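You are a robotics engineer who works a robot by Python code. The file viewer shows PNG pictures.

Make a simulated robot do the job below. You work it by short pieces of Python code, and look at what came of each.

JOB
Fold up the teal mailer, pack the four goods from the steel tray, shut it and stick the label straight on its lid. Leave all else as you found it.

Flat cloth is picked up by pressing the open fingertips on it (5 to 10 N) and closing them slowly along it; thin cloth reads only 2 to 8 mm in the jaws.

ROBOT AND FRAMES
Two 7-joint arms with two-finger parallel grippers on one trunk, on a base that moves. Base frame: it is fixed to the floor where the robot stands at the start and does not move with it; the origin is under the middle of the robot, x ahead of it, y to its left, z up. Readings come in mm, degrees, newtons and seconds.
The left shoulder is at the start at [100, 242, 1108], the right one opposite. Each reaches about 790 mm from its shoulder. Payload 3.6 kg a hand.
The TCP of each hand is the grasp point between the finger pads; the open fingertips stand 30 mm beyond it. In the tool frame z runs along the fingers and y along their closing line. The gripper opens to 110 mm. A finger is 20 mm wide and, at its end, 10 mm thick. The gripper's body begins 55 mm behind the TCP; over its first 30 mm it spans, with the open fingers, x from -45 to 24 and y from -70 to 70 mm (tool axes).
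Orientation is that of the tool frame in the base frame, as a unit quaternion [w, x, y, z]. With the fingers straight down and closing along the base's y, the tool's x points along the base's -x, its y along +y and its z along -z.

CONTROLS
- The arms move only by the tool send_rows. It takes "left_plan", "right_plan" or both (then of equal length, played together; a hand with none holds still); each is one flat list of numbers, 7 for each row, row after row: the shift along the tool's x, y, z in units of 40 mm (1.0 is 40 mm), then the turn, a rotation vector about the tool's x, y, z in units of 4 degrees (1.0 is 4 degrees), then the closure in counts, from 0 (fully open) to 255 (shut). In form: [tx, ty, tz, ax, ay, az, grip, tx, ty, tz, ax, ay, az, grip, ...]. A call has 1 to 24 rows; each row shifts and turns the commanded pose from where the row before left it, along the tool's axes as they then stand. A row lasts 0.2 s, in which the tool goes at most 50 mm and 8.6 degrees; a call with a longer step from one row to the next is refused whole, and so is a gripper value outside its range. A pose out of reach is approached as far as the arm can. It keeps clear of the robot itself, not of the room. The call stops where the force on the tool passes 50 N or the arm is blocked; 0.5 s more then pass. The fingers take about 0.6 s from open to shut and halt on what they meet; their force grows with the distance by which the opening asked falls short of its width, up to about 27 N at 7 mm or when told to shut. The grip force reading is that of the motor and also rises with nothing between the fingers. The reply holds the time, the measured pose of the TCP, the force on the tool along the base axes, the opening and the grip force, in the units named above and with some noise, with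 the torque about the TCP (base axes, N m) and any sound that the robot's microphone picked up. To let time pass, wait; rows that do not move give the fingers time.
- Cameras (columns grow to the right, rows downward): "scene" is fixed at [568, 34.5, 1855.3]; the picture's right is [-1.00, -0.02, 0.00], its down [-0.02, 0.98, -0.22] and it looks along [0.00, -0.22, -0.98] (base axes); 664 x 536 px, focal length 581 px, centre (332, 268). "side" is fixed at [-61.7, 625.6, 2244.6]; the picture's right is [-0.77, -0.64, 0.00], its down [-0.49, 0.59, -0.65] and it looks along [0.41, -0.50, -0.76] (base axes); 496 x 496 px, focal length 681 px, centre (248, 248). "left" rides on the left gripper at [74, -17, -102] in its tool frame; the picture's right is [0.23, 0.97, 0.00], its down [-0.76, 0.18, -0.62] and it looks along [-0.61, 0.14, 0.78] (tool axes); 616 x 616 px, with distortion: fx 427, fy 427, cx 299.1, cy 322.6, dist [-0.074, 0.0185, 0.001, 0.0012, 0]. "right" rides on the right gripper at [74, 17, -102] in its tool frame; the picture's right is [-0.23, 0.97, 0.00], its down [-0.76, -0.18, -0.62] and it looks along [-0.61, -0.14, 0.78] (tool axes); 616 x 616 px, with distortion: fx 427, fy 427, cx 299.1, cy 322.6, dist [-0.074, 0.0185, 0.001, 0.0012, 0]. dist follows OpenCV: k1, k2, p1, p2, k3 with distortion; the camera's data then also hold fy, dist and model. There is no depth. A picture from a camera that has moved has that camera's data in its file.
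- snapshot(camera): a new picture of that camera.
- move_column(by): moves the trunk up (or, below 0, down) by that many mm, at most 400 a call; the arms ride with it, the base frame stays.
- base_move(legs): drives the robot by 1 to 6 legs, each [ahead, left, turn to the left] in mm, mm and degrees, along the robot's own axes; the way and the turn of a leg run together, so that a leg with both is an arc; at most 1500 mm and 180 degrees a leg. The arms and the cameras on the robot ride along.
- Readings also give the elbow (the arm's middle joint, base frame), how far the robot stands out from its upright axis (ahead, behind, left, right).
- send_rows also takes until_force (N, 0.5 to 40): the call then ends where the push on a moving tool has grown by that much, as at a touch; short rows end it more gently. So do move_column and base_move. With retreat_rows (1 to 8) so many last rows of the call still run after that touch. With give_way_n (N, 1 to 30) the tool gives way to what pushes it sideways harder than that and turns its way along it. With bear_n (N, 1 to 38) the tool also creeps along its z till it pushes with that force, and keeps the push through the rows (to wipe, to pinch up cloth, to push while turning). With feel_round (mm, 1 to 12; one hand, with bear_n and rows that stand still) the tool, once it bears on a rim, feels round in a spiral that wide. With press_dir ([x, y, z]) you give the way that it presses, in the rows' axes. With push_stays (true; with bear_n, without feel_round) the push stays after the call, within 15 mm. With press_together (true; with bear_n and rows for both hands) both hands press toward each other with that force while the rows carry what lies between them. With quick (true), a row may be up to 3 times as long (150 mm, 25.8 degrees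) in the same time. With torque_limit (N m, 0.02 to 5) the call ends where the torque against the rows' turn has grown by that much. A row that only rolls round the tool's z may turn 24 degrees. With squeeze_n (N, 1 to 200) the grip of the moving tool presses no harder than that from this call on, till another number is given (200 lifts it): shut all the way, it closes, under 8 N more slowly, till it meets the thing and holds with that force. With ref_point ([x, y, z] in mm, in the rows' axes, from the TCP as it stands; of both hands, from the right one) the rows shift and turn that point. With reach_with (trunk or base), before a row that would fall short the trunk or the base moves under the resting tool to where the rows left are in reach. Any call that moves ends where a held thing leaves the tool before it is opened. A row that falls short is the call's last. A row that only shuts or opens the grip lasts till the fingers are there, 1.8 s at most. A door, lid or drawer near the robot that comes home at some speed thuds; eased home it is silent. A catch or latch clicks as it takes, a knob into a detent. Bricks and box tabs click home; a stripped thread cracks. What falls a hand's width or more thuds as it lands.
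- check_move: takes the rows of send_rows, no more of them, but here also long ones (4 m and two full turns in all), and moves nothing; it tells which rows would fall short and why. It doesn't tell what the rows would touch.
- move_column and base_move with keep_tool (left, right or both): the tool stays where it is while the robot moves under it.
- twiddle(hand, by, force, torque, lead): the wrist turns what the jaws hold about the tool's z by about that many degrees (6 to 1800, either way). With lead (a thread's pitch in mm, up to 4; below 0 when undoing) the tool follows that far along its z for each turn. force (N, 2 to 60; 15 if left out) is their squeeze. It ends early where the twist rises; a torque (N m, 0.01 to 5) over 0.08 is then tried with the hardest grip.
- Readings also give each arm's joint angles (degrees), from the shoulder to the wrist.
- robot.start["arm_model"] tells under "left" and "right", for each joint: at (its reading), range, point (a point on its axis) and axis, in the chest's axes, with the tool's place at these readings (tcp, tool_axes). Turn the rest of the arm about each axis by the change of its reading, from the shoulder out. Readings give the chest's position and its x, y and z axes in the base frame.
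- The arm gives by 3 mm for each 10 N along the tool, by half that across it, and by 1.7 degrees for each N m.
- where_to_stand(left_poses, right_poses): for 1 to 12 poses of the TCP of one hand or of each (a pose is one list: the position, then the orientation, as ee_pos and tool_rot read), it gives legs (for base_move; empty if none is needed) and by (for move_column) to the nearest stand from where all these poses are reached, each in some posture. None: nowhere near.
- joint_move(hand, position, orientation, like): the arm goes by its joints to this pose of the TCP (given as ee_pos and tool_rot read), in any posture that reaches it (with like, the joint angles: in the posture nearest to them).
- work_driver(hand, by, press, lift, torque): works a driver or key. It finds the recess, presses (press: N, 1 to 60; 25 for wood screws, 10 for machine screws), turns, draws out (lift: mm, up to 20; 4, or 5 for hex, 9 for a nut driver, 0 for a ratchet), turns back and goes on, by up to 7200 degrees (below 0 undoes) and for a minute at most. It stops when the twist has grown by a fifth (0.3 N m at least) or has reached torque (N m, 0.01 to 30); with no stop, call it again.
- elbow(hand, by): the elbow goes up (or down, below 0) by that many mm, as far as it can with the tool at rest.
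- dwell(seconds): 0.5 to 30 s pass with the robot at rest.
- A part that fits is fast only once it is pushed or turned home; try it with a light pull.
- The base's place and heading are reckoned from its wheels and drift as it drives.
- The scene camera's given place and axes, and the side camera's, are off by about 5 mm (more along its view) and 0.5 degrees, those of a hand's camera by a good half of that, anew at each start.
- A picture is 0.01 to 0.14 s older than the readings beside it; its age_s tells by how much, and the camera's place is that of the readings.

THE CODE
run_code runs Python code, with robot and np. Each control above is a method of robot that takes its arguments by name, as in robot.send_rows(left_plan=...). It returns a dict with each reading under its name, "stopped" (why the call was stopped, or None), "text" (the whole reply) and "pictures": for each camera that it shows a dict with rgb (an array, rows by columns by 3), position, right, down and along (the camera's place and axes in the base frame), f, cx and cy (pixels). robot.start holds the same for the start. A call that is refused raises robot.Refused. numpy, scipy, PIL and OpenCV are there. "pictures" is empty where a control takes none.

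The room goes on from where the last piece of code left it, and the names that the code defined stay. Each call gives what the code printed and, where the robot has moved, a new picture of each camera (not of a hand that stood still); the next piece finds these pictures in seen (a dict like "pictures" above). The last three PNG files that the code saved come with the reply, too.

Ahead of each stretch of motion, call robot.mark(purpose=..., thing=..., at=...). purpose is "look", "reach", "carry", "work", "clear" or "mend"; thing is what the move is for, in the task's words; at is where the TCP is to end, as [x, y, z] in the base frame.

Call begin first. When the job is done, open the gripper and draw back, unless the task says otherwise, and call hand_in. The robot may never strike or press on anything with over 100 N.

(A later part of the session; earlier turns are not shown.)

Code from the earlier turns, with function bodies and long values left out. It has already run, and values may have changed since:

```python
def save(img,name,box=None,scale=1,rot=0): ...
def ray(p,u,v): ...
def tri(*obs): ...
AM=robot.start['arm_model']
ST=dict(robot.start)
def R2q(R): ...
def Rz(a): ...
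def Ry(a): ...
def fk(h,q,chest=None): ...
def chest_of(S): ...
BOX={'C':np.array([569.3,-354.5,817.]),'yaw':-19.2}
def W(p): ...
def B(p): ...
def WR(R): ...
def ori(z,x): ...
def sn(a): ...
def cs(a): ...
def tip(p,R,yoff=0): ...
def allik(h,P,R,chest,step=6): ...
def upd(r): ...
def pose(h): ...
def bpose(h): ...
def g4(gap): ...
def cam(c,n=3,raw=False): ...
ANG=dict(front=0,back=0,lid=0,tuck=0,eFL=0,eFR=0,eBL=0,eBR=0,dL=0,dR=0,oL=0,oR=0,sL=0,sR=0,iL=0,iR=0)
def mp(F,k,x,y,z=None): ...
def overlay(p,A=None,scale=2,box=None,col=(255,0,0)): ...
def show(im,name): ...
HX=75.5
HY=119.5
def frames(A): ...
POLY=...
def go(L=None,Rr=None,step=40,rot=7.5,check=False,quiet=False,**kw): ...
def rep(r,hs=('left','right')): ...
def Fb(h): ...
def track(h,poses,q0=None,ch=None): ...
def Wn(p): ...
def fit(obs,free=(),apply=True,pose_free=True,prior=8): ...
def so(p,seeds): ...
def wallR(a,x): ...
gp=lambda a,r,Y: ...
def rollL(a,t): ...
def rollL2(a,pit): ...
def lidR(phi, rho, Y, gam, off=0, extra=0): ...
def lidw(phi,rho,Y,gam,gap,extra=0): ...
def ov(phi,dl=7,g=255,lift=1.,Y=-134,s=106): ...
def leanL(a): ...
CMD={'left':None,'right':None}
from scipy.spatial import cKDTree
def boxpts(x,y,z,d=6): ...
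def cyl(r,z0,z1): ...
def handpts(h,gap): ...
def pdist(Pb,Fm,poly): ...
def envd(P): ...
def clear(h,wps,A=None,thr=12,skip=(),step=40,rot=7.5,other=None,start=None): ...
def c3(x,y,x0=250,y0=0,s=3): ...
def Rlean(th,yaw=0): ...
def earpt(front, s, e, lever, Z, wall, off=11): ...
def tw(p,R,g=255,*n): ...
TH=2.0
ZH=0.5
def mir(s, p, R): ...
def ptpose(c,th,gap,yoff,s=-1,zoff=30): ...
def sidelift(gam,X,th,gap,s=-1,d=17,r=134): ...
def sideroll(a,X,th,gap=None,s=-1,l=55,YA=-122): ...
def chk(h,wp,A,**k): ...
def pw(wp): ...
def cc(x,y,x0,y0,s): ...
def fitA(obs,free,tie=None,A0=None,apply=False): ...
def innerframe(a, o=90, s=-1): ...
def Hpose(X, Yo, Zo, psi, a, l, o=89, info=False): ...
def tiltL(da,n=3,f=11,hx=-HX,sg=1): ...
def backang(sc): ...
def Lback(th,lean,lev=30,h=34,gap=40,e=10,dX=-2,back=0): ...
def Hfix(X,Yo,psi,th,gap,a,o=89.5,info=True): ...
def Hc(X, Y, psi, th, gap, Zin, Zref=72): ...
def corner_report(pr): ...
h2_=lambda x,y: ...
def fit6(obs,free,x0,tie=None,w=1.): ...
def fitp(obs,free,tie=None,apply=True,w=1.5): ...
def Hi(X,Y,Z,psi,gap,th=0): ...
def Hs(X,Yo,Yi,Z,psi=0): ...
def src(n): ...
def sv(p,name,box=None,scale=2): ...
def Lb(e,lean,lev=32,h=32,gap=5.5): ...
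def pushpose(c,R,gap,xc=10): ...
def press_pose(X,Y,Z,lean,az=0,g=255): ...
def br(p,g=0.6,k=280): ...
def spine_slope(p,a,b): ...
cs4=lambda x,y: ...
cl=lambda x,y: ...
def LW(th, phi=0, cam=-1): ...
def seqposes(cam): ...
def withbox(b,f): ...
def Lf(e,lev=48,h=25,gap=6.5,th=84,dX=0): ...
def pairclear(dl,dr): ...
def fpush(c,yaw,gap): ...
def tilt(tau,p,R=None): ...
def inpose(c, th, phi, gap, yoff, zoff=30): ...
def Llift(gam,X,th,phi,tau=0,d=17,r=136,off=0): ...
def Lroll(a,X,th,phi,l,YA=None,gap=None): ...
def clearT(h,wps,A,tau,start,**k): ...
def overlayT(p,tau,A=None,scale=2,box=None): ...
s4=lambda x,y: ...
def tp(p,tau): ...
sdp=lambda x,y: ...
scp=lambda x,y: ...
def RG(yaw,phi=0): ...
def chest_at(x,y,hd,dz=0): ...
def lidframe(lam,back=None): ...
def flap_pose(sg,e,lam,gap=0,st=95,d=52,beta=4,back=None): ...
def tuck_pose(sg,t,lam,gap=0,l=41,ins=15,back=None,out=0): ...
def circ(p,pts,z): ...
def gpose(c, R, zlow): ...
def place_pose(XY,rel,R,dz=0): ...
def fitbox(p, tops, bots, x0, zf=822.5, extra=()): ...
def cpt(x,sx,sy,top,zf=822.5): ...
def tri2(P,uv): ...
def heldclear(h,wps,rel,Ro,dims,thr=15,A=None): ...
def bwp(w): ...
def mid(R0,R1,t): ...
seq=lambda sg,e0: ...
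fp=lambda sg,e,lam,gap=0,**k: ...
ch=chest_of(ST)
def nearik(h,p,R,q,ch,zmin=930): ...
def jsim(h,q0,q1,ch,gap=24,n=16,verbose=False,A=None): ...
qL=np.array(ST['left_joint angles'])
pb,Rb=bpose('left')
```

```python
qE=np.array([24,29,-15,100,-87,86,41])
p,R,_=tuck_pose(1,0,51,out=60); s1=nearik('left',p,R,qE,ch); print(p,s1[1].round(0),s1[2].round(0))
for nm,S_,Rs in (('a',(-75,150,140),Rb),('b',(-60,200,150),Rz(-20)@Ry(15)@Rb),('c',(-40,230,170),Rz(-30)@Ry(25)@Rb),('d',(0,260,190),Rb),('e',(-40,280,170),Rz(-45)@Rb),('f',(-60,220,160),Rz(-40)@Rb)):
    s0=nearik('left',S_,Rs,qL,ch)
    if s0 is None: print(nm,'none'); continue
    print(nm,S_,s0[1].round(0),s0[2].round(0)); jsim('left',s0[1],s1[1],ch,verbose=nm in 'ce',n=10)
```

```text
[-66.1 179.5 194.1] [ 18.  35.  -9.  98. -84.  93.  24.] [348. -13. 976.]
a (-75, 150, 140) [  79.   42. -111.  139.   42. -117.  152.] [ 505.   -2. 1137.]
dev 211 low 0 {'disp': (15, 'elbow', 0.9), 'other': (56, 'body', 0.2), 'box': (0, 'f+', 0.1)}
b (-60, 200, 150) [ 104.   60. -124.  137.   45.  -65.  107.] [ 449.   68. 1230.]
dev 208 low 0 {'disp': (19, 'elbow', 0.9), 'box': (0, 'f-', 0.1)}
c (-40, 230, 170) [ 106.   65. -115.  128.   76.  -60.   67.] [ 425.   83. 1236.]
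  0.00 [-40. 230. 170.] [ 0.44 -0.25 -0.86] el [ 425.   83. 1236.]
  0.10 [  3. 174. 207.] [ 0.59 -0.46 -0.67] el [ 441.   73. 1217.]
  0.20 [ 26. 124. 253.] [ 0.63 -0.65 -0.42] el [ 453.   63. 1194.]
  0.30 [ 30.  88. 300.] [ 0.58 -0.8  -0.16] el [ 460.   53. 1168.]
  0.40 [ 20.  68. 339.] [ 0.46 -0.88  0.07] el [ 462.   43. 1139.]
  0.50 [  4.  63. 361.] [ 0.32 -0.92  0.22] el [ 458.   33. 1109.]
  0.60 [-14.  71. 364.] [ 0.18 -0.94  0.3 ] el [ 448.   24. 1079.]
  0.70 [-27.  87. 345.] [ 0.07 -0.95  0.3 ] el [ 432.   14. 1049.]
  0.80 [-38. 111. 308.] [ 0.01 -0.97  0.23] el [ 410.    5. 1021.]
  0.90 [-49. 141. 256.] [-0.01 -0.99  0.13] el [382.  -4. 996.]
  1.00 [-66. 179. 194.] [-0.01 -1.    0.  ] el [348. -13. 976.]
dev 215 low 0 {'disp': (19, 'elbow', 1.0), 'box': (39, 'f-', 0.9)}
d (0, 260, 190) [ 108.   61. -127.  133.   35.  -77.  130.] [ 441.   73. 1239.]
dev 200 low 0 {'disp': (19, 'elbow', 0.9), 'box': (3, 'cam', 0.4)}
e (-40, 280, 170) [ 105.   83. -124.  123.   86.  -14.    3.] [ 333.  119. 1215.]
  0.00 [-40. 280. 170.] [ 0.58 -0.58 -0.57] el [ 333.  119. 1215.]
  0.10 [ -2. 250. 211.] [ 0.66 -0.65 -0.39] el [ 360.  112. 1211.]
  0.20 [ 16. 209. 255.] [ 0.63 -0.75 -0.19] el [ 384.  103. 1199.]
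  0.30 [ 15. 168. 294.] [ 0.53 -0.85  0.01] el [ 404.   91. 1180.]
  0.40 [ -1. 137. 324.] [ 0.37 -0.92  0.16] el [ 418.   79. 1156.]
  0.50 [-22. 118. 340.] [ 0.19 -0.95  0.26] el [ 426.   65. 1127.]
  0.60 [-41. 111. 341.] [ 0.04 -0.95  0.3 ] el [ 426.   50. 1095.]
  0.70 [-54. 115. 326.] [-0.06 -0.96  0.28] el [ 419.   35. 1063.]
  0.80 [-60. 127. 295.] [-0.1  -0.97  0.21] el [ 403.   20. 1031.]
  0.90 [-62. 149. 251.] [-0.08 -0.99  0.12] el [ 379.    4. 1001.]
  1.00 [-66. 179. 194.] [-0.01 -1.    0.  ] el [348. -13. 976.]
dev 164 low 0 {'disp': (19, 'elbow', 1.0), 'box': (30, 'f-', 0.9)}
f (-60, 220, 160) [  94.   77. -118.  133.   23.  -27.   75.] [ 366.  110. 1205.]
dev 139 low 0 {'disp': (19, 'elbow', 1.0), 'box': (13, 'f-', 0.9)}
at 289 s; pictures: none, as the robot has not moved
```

```python
qE=np.array([77,56,-99,100,-7,54,1])
for out in (45,70):
  p,R,_=tuck_pose(1,0,51,out=out); s1=nearik('left',p,R,qE,ch); print('E',p,s1[1].round(0),s1[2].round(0))
  for nm,S_,Rs in (('b',(-65,195,150),Rz(-20)@Ry(10)@Rb),('f',(-65,215,155),Rz(-32)@Rb),('g',(-80,200,150),Rz(-30)@Rb),('h',(-80,230,150),Rz(-35)@Rb)):
    s0=nearik('left',S_,Rs,np.array([88,55,-115,133,35,-70,115]),ch)
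    if s0 is None: print(nm,'none'); continue
    print(nm,S_,s0[1].round(0),s0[2].round(0),end=' '); jsim('left',s0[1],s1[1],ch,verbose=nm in 'g',n=10)
track('left',[('t%d l%d'%(t,l),)+tuck_pose(1,t,l)[:2] for t,l in ((0,51),(30,51),(60,51),(97,52),(97,67))],q0=s1[1])
```

```text
E [-66.1 164.5 194.1] [ 72.  63. -97.  99. -13.  63. -11.] [ 423.   75. 1149.]
b (-65, 195, 150) [  91.   63. -114.  139.   38.  -69.  107.] [ 434.   76. 1196.] dev 57 low -1 {'box': (0, 'f-', 0.4)}
f (-65, 215, 155) [  90.   74. -117.  137.   15.  -41.   94.] [ 377.  105. 1197.] dev 32 low -1 {'box': (18, 'f+', 0.7)}
g (-80, 200, 150) [  86.   72. -116.  140.   13.  -50.  101.] [ 388.  100. 1188.]   0.00 [-80. 200. 150.] [ 0.71 -0.41 -0.57] el [ 388.  100. 1188.]
  0.10 [-72. 186. 146.] [ 0.67 -0.51 -0.55] el [ 392.   98. 1185.]
  0.20 [-66. 174. 144.] [ 0.61 -0.6  -0.52] el [ 396.   95. 1182.]
  0.30 [-61. 163. 145.] [ 0.54 -0.69 -0.48] el [ 400.   93. 1178.]
  0.40 [-59. 155. 147.] [ 0.47 -0.77 -0.43] el [ 404.   90. 1175.]
  0.50 [-57. 150. 152.] [ 0.4  -0.84 -0.37] el [ 408.   88. 1171.]
  0.60 [-57. 147. 158.] [ 0.32 -0.9  -0.3 ] el [ 411.   85. 1167.]
  0.70 [-59. 146. 165.] [ 0.23 -0.94 -0.24] el [ 414.   83. 1163.]
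  0.80 [-61. 149. 174.] [ 0.15 -0.98 -0.16] el [ 417.   80. 1158.]
  0.90 [-63. 155. 184.] [ 0.07 -0.99 -0.08] el [ 420.   77. 1154.]
  1.00 [-66. 164. 194.] [-0.01 -1.    0.  ] el [ 423.   75. 1149.]
dev 40 low -5 {'box': (9, 'f+', 0.6)}
h (-80, 230, 150) [  85.   80. -113.  137.   14.  -34.   85.] [ 348.  114. 1196.] dev 24 low 0 {'box': (27, 'f+', 0.8)}
E [-66.1 189.5 194.1] [  74.   65. -100.   97.  -14.   68.  -13.] [ 416.   81. 1158.]
b (-65, 195, 150) [  91.   63. -114.  139.   38.  -69.  107.] [ 434.   76. 1196.] dev 64 low -2 {'box': (0, 'f-', 0.4)}
f (-65, 215, 155) [  90.   74. -117.  137.   15.  -41.   94.] [ 377.  105. 1197.] dev 37 low -2 {'box': (31, 'f+', 0.6)}
g (-80, 200, 150) [  86.   72. -116.  140.   13.  -50.  101.] [ 388.  100. 1188.]   0.00 [-80. 200. 150.] [ 0.71 -0.41 -0.57] el [ 388.  100. 1188.]
  0.10 [-72. 188. 145.] [ 0.66 -0.51 -0.55] el [ 391.   98. 1186.]
  0.20 [-66. 177. 142.] [ 0.61 -0.6  -0.52] el [ 395.   96. 1183.]
  0.30 [-61. 169. 143.] [ 0.54 -0.69 -0.48] el [ 398.   94. 1180.]
  0.40 [-58. 163. 145.] [ 0.47 -0.77 -0.43] el [ 401.   93. 1178.]
  0.50 [-57. 160. 149.] [ 0.39 -0.84 -0.37] el [ 403.   91. 1174.]
  0.60 [-57. 160. 155.] [ 0.31 -0.9  -0.31] el [ 406.   89. 1171.]
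  0.70 [-58. 162. 163.] [ 0.23 -0.94 -0.24] el [ 409.   87. 1168.]
  0.80 [-61. 168. 172.] [ 0.15 -0.98 -0.16] el [ 411.   85. 1165.]
  0.90 [-63. 177. 182.] [ 0.06 -0.99 -0.08] el [ 414.   83. 1161.]
  1.00 [-66. 189. 194.] [-0.01 -1.    0.  ] el [ 416.   81. 1158.]
dev 43 low -7 {'box': (21, 'f+', 0.6)}
h (-80, 230, 150) [  85.   80. -113.  137.   14.  -34.   85.] [ 348.  114. 1196.] dev 29 low 0 {'box': (43, 'f+', 0.6)}
t0 l51 jump 13 m42 [ 71  58 -96 102 -10  54  -9] elbow [ 441.   60. 1139.]
t30 l51 jump 29 m42 [ 64  58 -90 101 -14  54 -38] elbow [ 432.   59. 1120.]
t60 l51 jump 28 m46 [ 57  56 -83  97 -20  56 -67] elbow [ 426.   52. 1098.]
t97 l52 jump 35 m53 [  51   51  -75   90  -28   61 -103] elbow [ 426.   35. 1071.]
t97 l67 jump 18 m50 [  44   48  -71   85  -33   65 -121] elbow [ 415.   24. 1045.]
at 289 s; pictures: none, as the robot has not moved
```

```python
H,s_,dd_=lidframe(51); pb,Rb=bpose('left'); Yv=np.array([0,1.,0])
wl=[(pb+3*Yv,Rb,g4(24),2),(pb+6*Yv+22*s_,Rb,g4(26)),(pb+14*Yv+42*s_,Rz(-5)@Rb,g4(26)),((-86,170,146),Rz(-22)@Rb,g4(22)),((-80,230,152),Rz(-35)@Rb,g4(22))]
wl=[bwp(w) for w in wl]
A=dict(ANG,dL=89)
clear('left',wl,A,thr=14,step=10,rot=3,other=True)
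go(L=wl,check=True)
```

```text
left 21 rows; near: {'f+:eFL': (12.5, 1), 'f+:dL': (0.0, 1), 'f+:oL': (9.3, 1), 'f+:sL': (7.8, 1), 'f+:iL': (9.3, 1), 'f-:dL': (7.1, 7), 'body:tuck': (9.4, 1)}
9 rows: every row is in reach
at 289 s; pictures: scene, side
```

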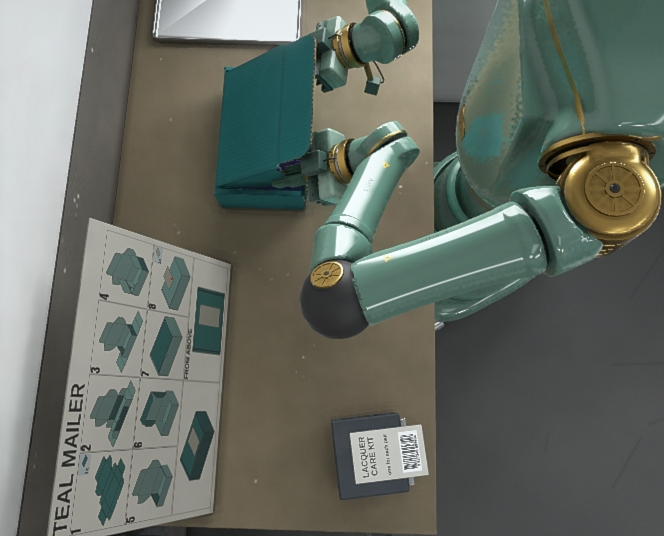

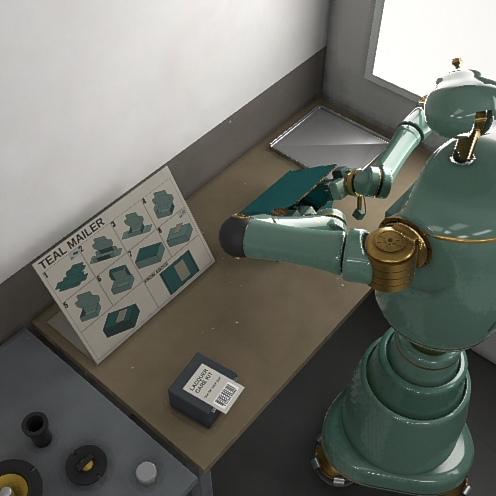

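```python
robot.mark(purpose='clear',thing='left dust flap',at=[float(v) for v in wl[-1][0]])
r=go(L=wl); rep(r,('right',))
ch=chest_of(ST); qL=np.array(ST['left_joint angles'])
pE,RE,_=tuck_pose(1,0,51,out=55); s1=nearik('left',pE,RE,qE,ch); print(s1[1].round(0),s1[2].round(0))
ANG['dL']=89
jsim('left',qL,s1[1],ch,verbose=True,n=10)
ps=cam('scene',3); show(overlay(ps,ANG,4,(180,20,380,240)),'scene.png')
```

```text
t 291.3 stopped: None
left Btcp [-80.1 230.9 150. ] tip [-59.6 217.  133. ] z [ 0.68 -0.46 -0.57] x [-0.53  0.22 -0.82] F [-0.2 -0.3  0.7] M [-0.04 -0.01  0.01] gap 22.7 0.2 q [  98   79 -127  138   11  -33   90]
  > stops so far: 1, the hardest at 54 N
t 291.3 stopped: None
right Btcp [-48.1 -99.  112.8] tip [-23.5 -99.3  95.7] z [ 0.82 -0.01 -0.57] x [-0.57  0.12 -0.82] F [-0.3 -2.4  1.9] M [0.02 0.02 0.1 ] gap 2.2 27.0 q [  68   32 -101  127   40 -117  145]
  > stops so far: 1, the hardest at 54 N
[  76.   63. -102.   99.  -11.   65.  -14.] [ 423.   77. 1158.]
  0.00 [-81. 231. 151.] [ 0.68 -0.47 -0.57] el [ 353.  114. 1207.]
  0.10 [-74. 219. 149.] [ 0.63 -0.56 -0.54] el [ 362.  111. 1204.]
  0.20 [-68. 207. 149.] [ 0.57 -0.65 -0.51] el [ 370.  108. 1201.]
  0.30 [-64. 197. 150.] [ 0.51 -0.72 -0.46] el [ 378.  105. 1198.]
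  0.40 [-62. 188. 153.] [ 0.44 -0.8  -0.42] el [ 385.  102. 1194.]
  0.50 [-61. 181. 157.] [ 0.37 -0.86 -0.36] el [ 393.   98. 1189.]
  0.60 [-61. 175. 163.] [ 0.29 -0.91 -0.3 ] el [ 400.   95. 1184.]
  0.70 [-61. 172. 169.] [ 0.21 -0.95 -0.23] el [ 406.   91. 1178.]
  0.80 [-63. 170. 177.] [ 0.14 -0.98 -0.16] el [ 412.   86. 1172.]
  0.90 [-64. 171. 185.] [ 0.06 -0.99 -0.08] el [ 418.   82. 1165.]
  1.00 [-66. 174. 194.] [-0.01 -1.   -0.  ] el [ 423.   77. 1158.]
dev 27 low -2 {'box': (34, 'f+', 0.8)}
at 291 s; pictures: scene, left, side, scene.png
```

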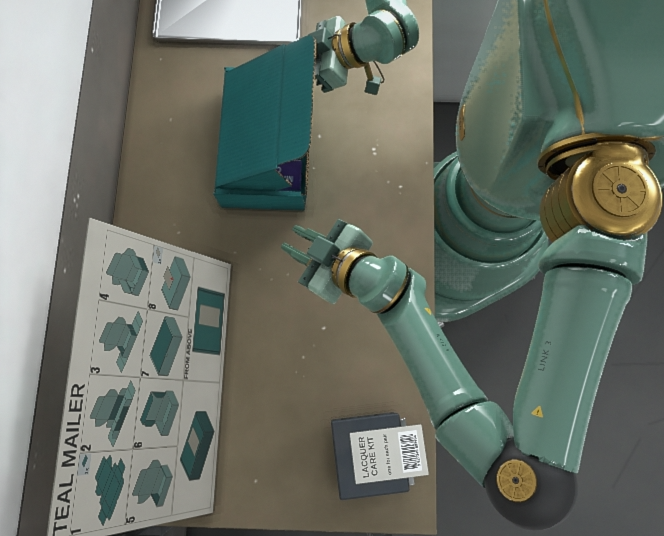

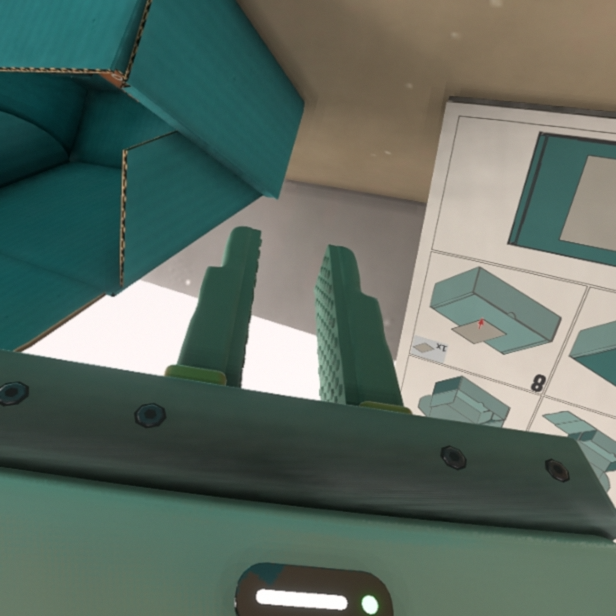

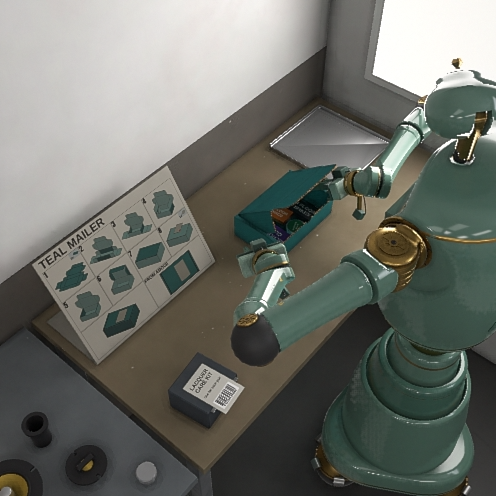

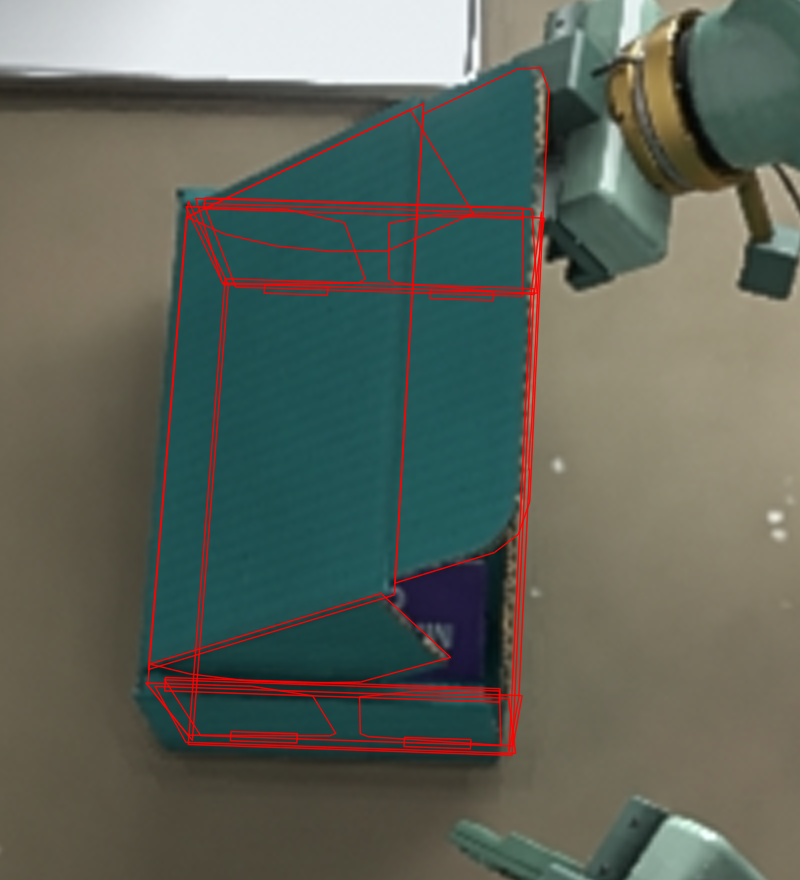

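```python
pA=cam('left',5)
robot.mark(purpose='reach',thing="tuck flap of the mailer's lid",at=[float(v) for v in W(tuck_pose(1,0,51)[0])])
r=upd(robot.joint_move(hand='left',position=[float(v) for v in W(pE)],orientation=[float(v) for v in R2q(WR(RE))],like=[float(v) for v in s1[1]])); CMD['left']=None
rep(r)
pB=cam('left',5)
show(overlay(dict(pA,rgb=br(pA)),ANG,3,(0,0,330,360)),'pa.png'); show(overlay(dict(pB,rgb=br(pB)),ANG,2),'pb.png')
```

```text
t 293.7 stopped: None
left Btcp [-66.3 173.9 195.3] tip [-66.2 143.9 195.3] z [ 0. -1.  0.] x [ 0.78  0.   -0.63] F [0.3 0.  0.5] M [ 0.02  0.   -0.01] gap 22.7 0.1 q [  76   64 -101   99  -11   64  -13]
right Btcp [-48.1 -99.  112.7] tip [-23.5 -99.3  95.6] z [ 0.82 -0.01 -0.57] x [-0.57  0.12 -0.82] F [-0.8 -1.   0.8] M [-0.02 -0.01  0.13] gap 2.2 27.0 q [  68   32 -101  127   40 -117  145]
  > stops so far: 1, the hardest at 54 N
at 294 s; pictures: scene, left, side, pa.png, pb.png
```

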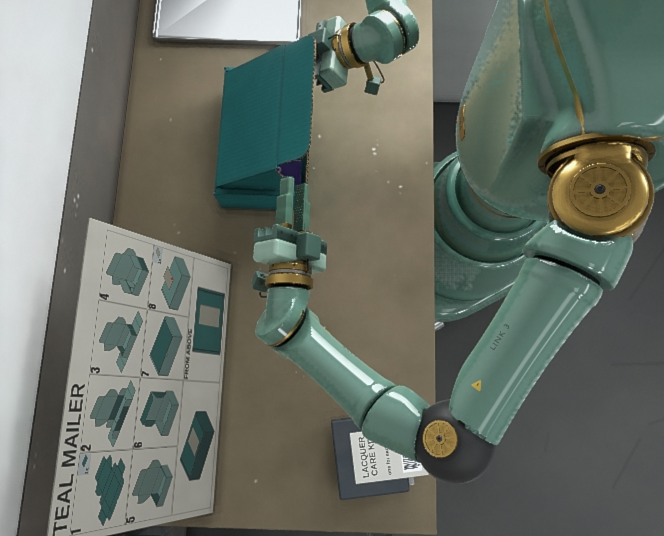

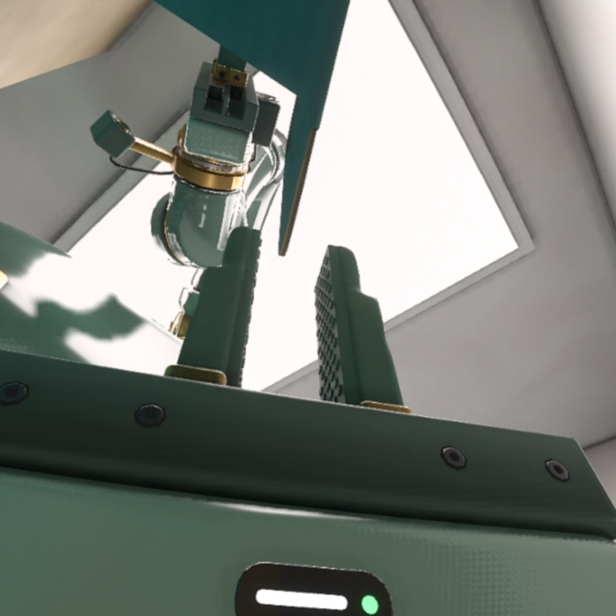

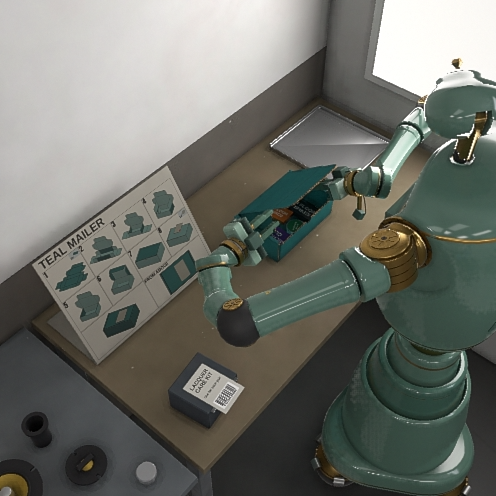

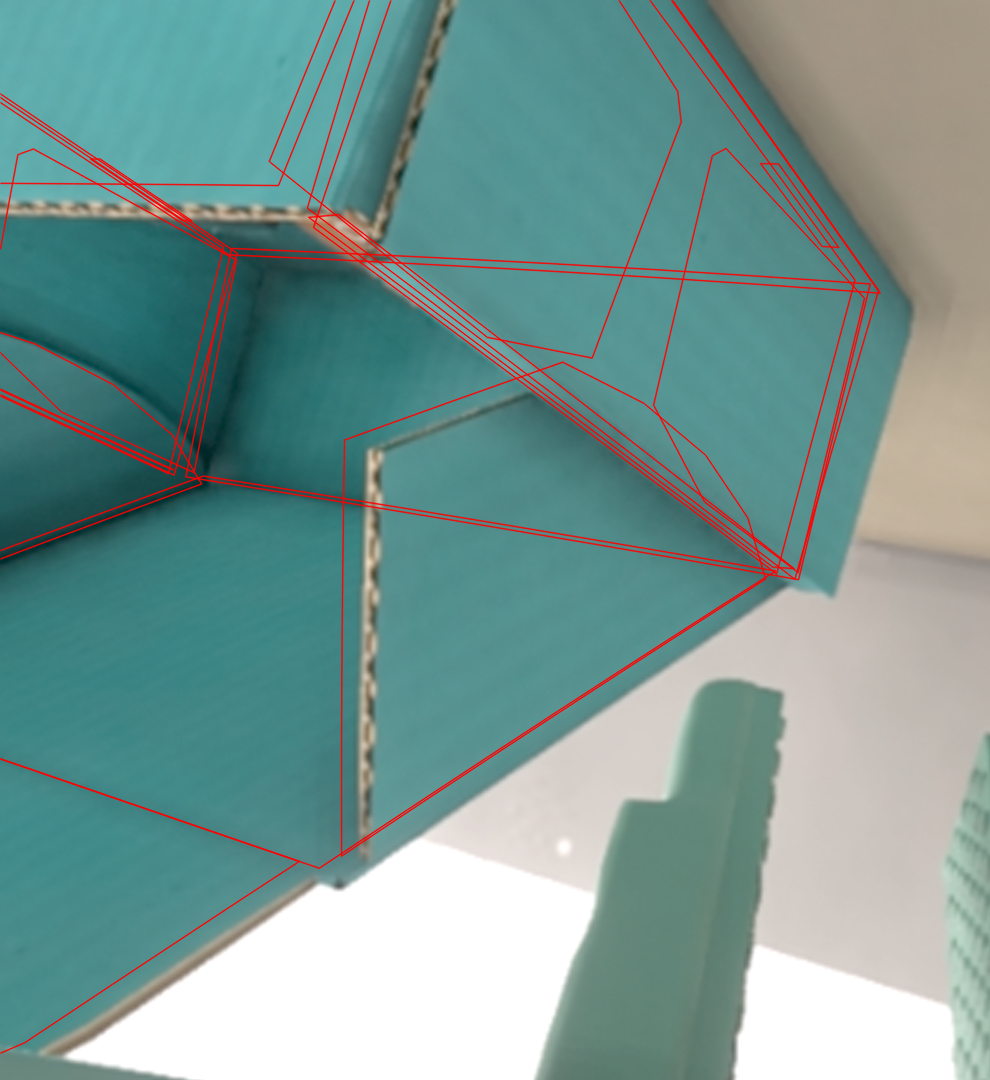

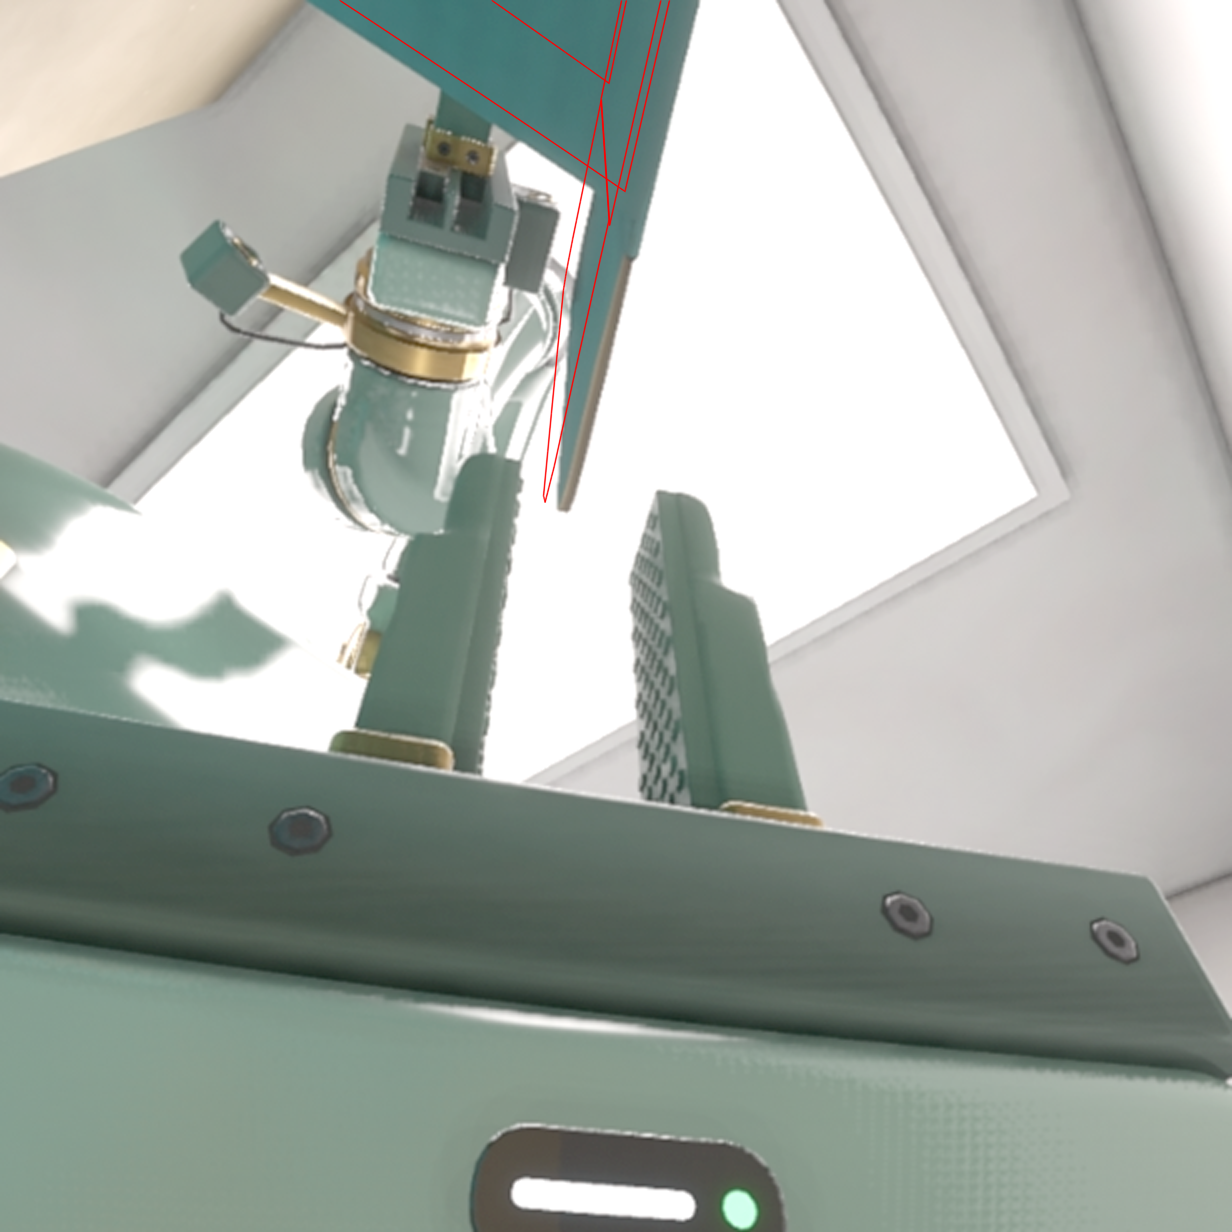

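```python
print(POLY['oL'],POLY['sL'],POLY['iL'],TH,ZH,HY,HX); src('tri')
save(br(pA),'pa.png',box=(80,260,150,320),scale=12); save(br(pB),'pb.png',box=(270,80,345,270),scale=6)
save(br(pA),'pa2.png',box=(80,50,160,110),scale=10)
```

```text
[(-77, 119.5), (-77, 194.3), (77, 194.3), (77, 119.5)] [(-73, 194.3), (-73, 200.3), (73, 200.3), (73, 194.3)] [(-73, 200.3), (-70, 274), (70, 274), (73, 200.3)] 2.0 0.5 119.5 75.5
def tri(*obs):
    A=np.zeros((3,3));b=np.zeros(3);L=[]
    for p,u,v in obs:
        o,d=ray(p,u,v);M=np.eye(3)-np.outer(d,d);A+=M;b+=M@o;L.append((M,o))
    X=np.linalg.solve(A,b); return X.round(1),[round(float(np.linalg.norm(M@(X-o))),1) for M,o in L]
at 294 s; pictures: pa.png, pb.png, pa2.png
```

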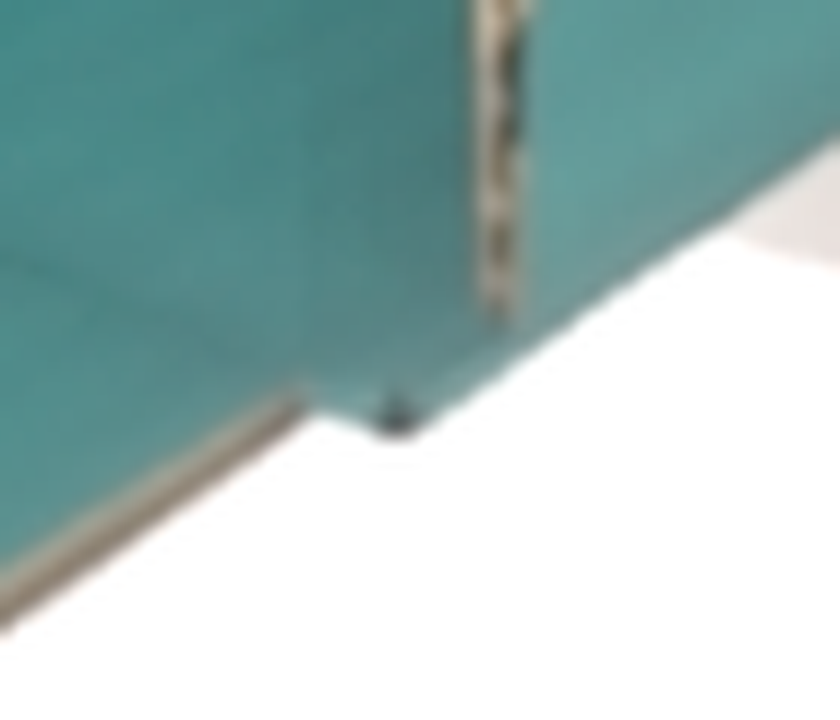

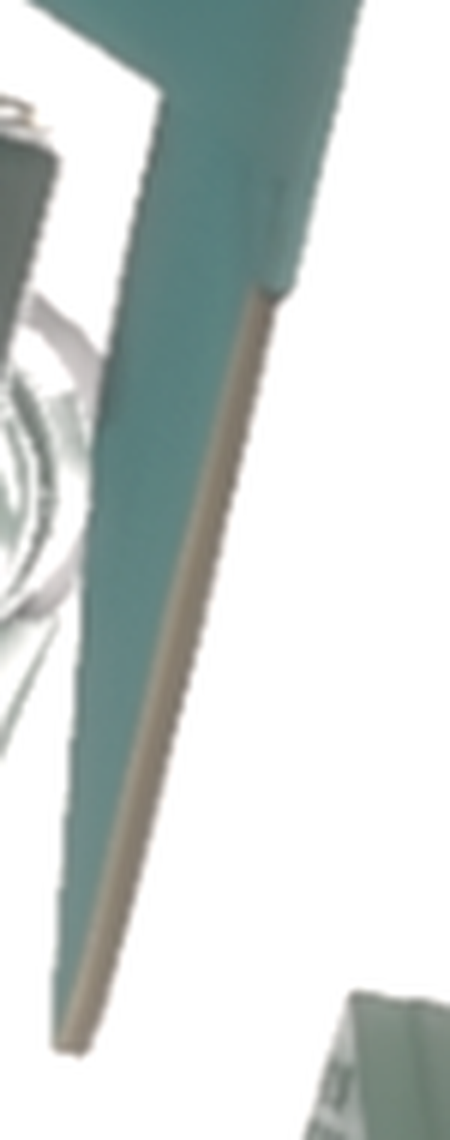

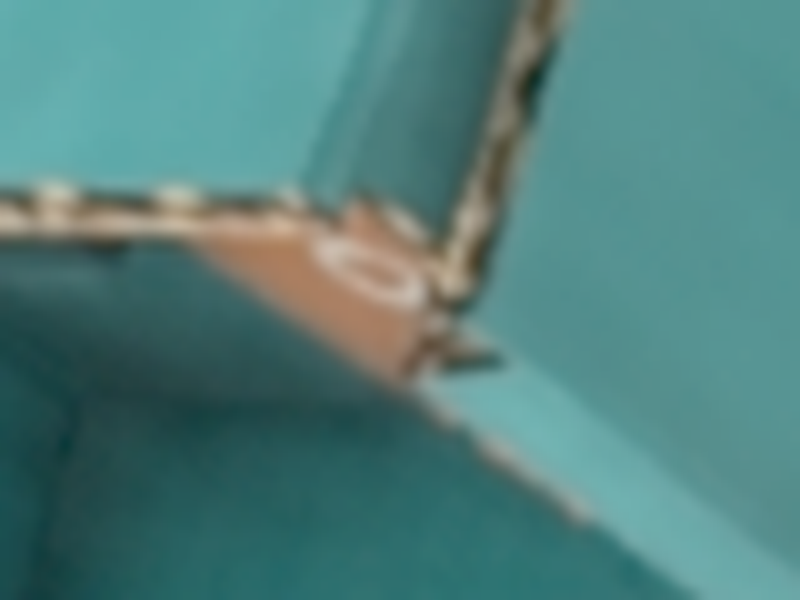

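```python
a3=lambda x,y: cc(x,y,0,0,3)
t1=cc(300,398,80,260,12); t2=cc(262,293,270,80,6)
X,e=tri((pA,*t1),(pB,*t2)); print('tuck root',B(X),e, 'model',mp(frames(ANG),'tuck',299,104.5,.5))
obs=[(pA,*a3(912,305),'oL',77,119.5,-1),(pA,*a3(835,597),'oL',77,194.3,-1),(pA,*cc(452,295,80,50,10),'oL',-77,194.3,0.5),
     (pA,*a3(375,450),'dL',270,175,.5),(pA,*cc(497,315,80,260,12),'dL',293,111,.5),(pA,*t1,'tuck',300,104.5,.5),(pB,*t2,'tuck',300,104.5,.5),(pA,*cc(397,420,80,260,12),'lid',299,109.5,.5),
     (pA,*cc(300,208,80,50,10),'front',-150,114,.5)]
fitp(obs,['back','lid','front','dL','oL'],apply=False)
# tuck edge line
for x,y in ((72,1045),(170,660),(262,293)):
    o,d=ray(pB,*cc(x,y,270,80,6)); ob=B(o); db=d@Rz(BOX['yaw']); Yp=B(X)[1]; q=ob+db*(Yp-ob[1])/db[1]; print(q.round(1))
```

```text
tuck root [-36.01 110.76 171.3 ] [2.2, 2.2] model [-34.23 104.5  168.3 ]
C [ 698.6 -425.1] yaw -1.08 {'back': 91.8, 'lid': 48.4, 'front': 85.3, 'dL': 87.3, 'oL': 90.4} res [ 1.   0.2 -0.7 -1.   0.6 -0.7 -0.2  0.8 -0.5  2.1 -0.3  2.2 -3.3 -3.8 -0.2  1.9  0.  -0. ]
[-79.1 110.8 207.6]
[-55.1 110.8 188.7]
[-35.9 110.8 173.5]
at 294 s; pictures: none, as the robot has not moved
```

```python
pr=cam('right',5); ps=cam('scene',8); pd_=cam('side',8)
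save(br(pr,0.5),'pr.png',box=(100,0,400,280),scale=4); save(br(ps,.6),'scene.png',box=(205,25,335,220),scale=6); save(br(pd_,.6),'side.png',box=(225,155,345,270),scale=8)
```

```text
at 294 s; pictures: pr.png, scene.png, side.png
```

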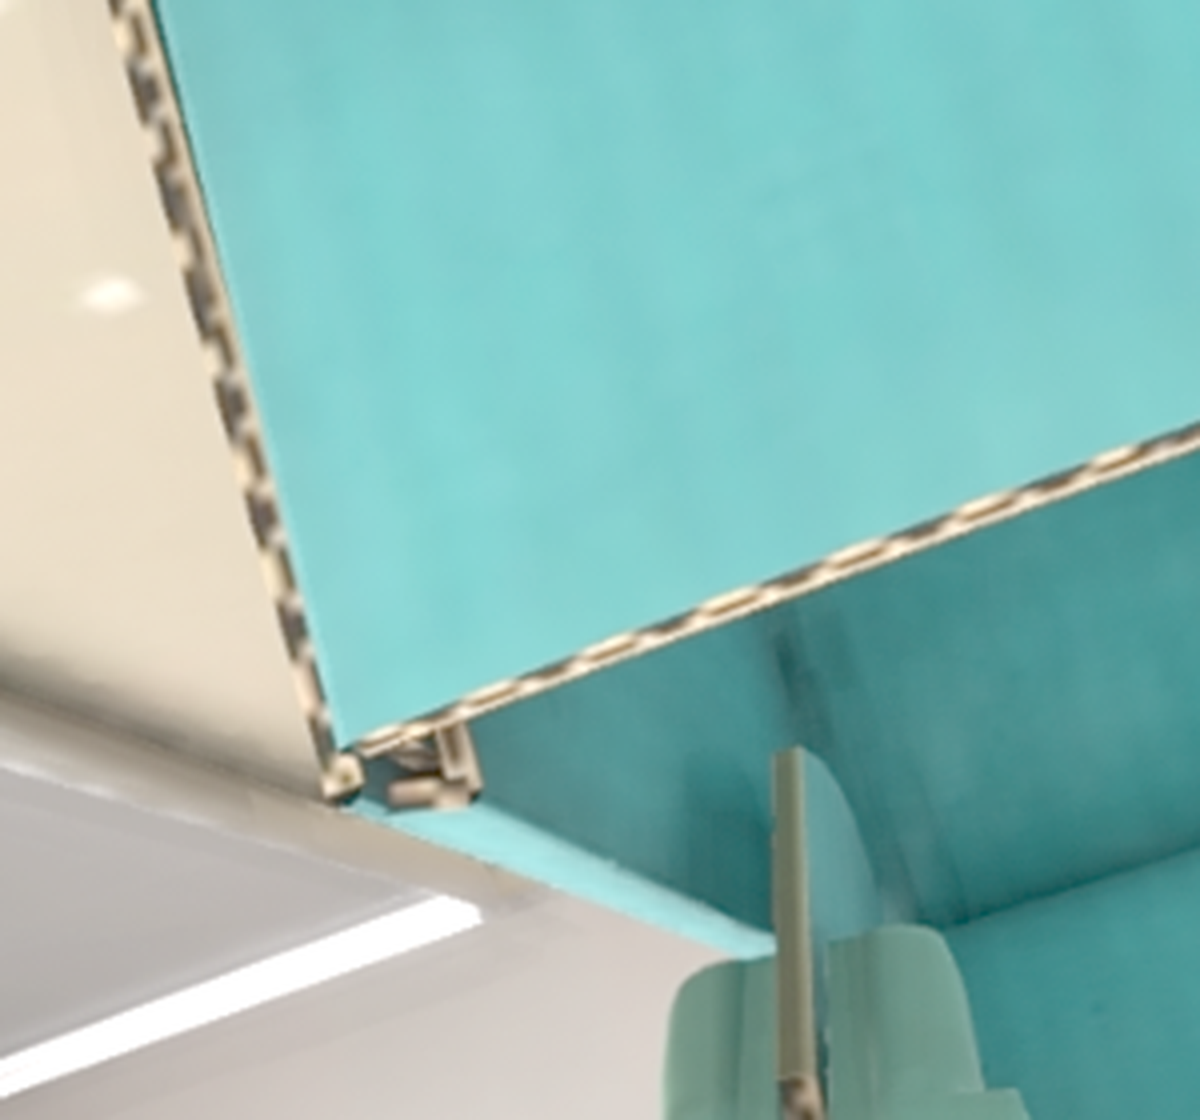

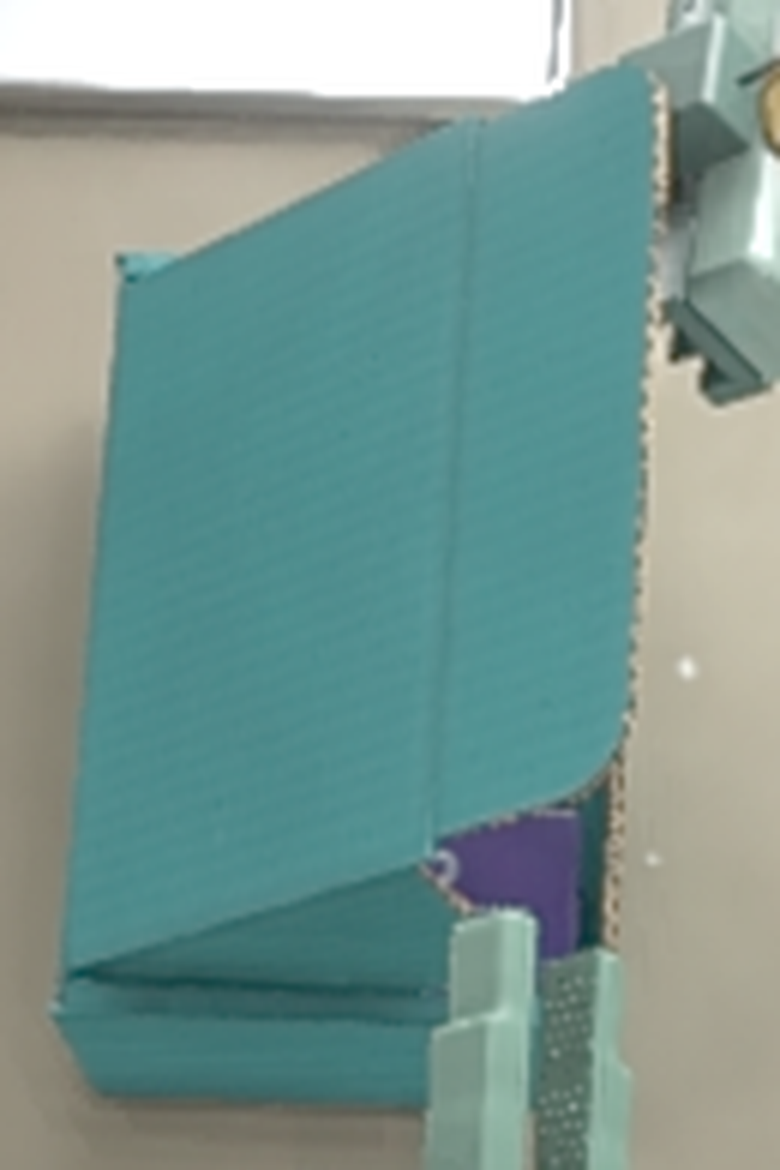

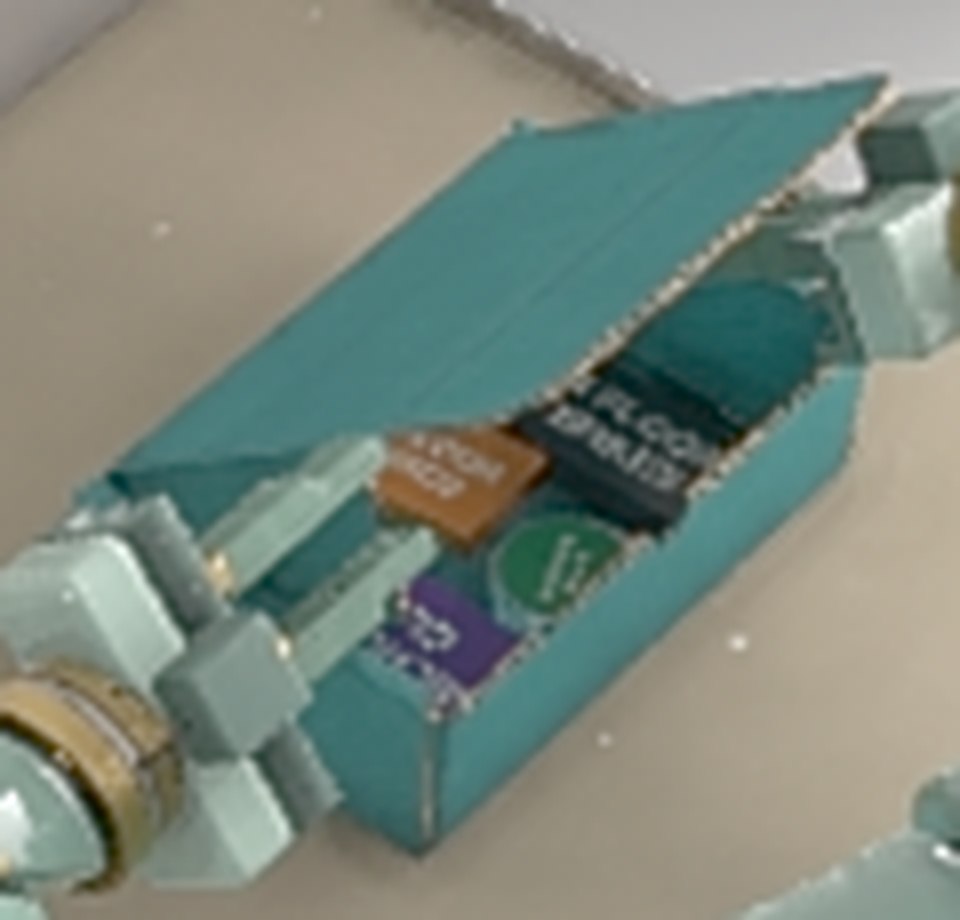

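```python
r4=lambda x,y: cc(x,y,100,0,4); s6=lambda x,y: cc(x,y,205,25,6); d8=lambda x,y: cc(x,y,225,155,8)
obsR=[(pr,*r4(342,785),'oR',-77,-194.3,.5),(pr,*r4(470,795),'iR',-73,-200.3,.5),(pr,*r4(358,750),'front',-150,-116,.5),(pr,*r4(789,750),'dR',216,-175,.5),(pr,*r4(797,1078),'dR',270,-175,.5)]
obsS=[(ps,*s6(117,256),'oR',77,-194.3,-1),(ps,*s6(52,1012),'oL',77,194.3,-1),(ps,*s6(101,1097),'oL',77,119.5,-1),(ps,*s6(428,857),'lid',299,109.5,-1),(ps,*s6(468,118),'lid',299,-109.5,-1),(ps,*s6(64,975),'lid',149.5,109.5,-1),
      (pd_,*d8(432,712),'oL',-77,194.3,.5),(pd_,*d8(420,856),'oL',-77,119.5,-1),(pd_,*d8(517,122),'oR',77,-194.3,.5)]
fr=['back','lid','front','dL','dR','oL','oR']
print('scene'); fitp(obsS,['back','lid','oL','oR'],apply=False)
print('right'); fitp(obsR,['back','lid','front','dR'],apply=False)
print('all'); fitp(obs+obsR+obsS,fr,apply=False,w=3)
```

```text
scene
C [ 701.1 -429.8] yaw -0.47 {'back': 91.2, 'lid': 48.8, 'oL': 90.2, 'oR': 88.6} res [-0.2  0.   0.4 -0.1  0.2 -0.3 -0.2  0.2  0.2 -0.1  0.  -0.1 -0.3 -0.1 -0.1  0.4 -0.3 -0.5]
right
C [ 699.9 -430. ] yaw -0.65 {'back': 89.6, 'lid': 51.3, 'front': 84.8, 'dR': 98.3} res [ 1.4  1.3 -1.6 -1.5  0.1 -0.2 -0.   0.   0.  -0. ]
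all
C [ 700.9 -429. ] yaw -0.82 {'back': 91.6, 'lid': 48.8, 'front': 84.6, 'dL': 85.8, 'dR': 97.5, 'oL': 89.5, 'oR': 88.9} res [-0.6  0.4 -0.9 -0.4 -0.4  0.4 -0.2  0.7 -1.1  0.4 -0.9  0.4 -0.5 -4.1 -0.9  0.3 -1.8  0.3  0.8  0.9 -0.8 -0.4  1.7 -0.6 -0.   0.4  0.4  1.4  0.4  0.3  0.1  0.6 -0.  -0.1  0.1  1.   1.3  0.7  0.1
  0.1 -0.9  0.3 -0.5  0.5 -0.2 -0.2]
at 294 s; pictures: none, as the robot has not moved
```

```python
fitp(obs[:6]+obs[7:]+obsR+obsS,fr,apply=True,w=3)
lam=ANG['back']+ANG['lid']-90; H,s_,dd_=lidframe(lam); print(lam,H,H+149.5*s_)
def onYb(p,u,v,Yp):
    o,d=ray(p,u,v); ob=B(o); db=d@Rz(BOX['yaw']); return ob+db*(Yp-ob[1])/db[1]
for x,y,Yp in ((72,1050,97),(170,660,104.5),(262,293,104.5),(283,293,110)):
    q=onYb(pB,*cc(x,y,270,80,6),Yp); print(q.round(1),'s %.1f d %.1f'%((q-H)@s_,(q-H)@dd_))
print(bpose('left'))
```

```text
C [ 700.9 -429.7] yaw -0.84 {'back': 90.0, 'lid': 50.8, 'front': 85.0, 'dL': 87.1, 'dR': 97.9, 'oL': 89.0, 'oR': 89.4} res [-0.8  0.4 -0.9 -0.4 -0.4  0.4 -0.1  0.3 -0.6 -0.1 -0.4 -0.1 -0.4 -0.3 -1.8  0.5  0.8  0.9 -0.8 -0.4  1.3 -0.1 -0.1  0.3  0.2  0.4  0.4  0.3  0.   0.5 -0.1 -0.5 -0.6  0.8  0.7  0.7 -1.1 -0.3 -1.
  0.3 -0.4  0.4 -0.2 -0.2]
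50.79982647286357 [75.48  0.   74.5 ] [-40.38   0.   168.99]
[-92.4  97.  213.1] s 217.7 d -1.3
[-64.6 104.5 190.2] s 181.7 d -1.2
[-44.8 104.5 174.6] s 156.5 d -1.5
[-43.1 110.  174.2] s 154.9 d -2.3
(array([-74.85, 172.53, 195.3 ]), array([[ 0.78,  0.63,  0.01],
       [ 0.  ,  0.01, -1.  ],
       [-0.63,  0.78,  0.  ]]))
at 294 s; pictures: none, as the robot has not moved
```

```python
def tp(K,th,gap=0,l=41,out=0,ins=15):
    u=np.array([-sn(th),0,cs(th)]); R=ori([0,-1,0],-u)
    return bwp((tip(np.array(K)+l*u+[0,104.5-ins+out,0],R),R,g4(gap)))
K0=H+151.5*s_-1.0*dd_
CMD['left']=None
r=go(L=[tp(K0,lam,20,out=22),tp(K0,lam,16)])
print(pose('left')[0]-tp(K0,lam)[0])
pC=cam('left',5); show(overlay(dict(pC,rgb=br(pC)),ANG,4,(200,0,400,330)),'pc.png'); save(br(pC),'pc2.png',box=(260,60,360,260),scale=6)
```

```text
t 294.7 stopped: None
left Btcp [-74.4 118.2 196.9] tip [-74.4  88.2 196.9] z [-0. -1.  0.] x [ 0.78 -0.   -0.63] F [0.6 0.6 0.1] M [0.01 0.   0.02] gap 16.1 0.1 q [ 74  58 -99 102  -8  54 -10]
  > stops so far: 1, the hardest at 54 N
[-1.3  -1.25 -0.04]
at 295 s; pictures: scene, left, side, pc.png, pc2.png
```

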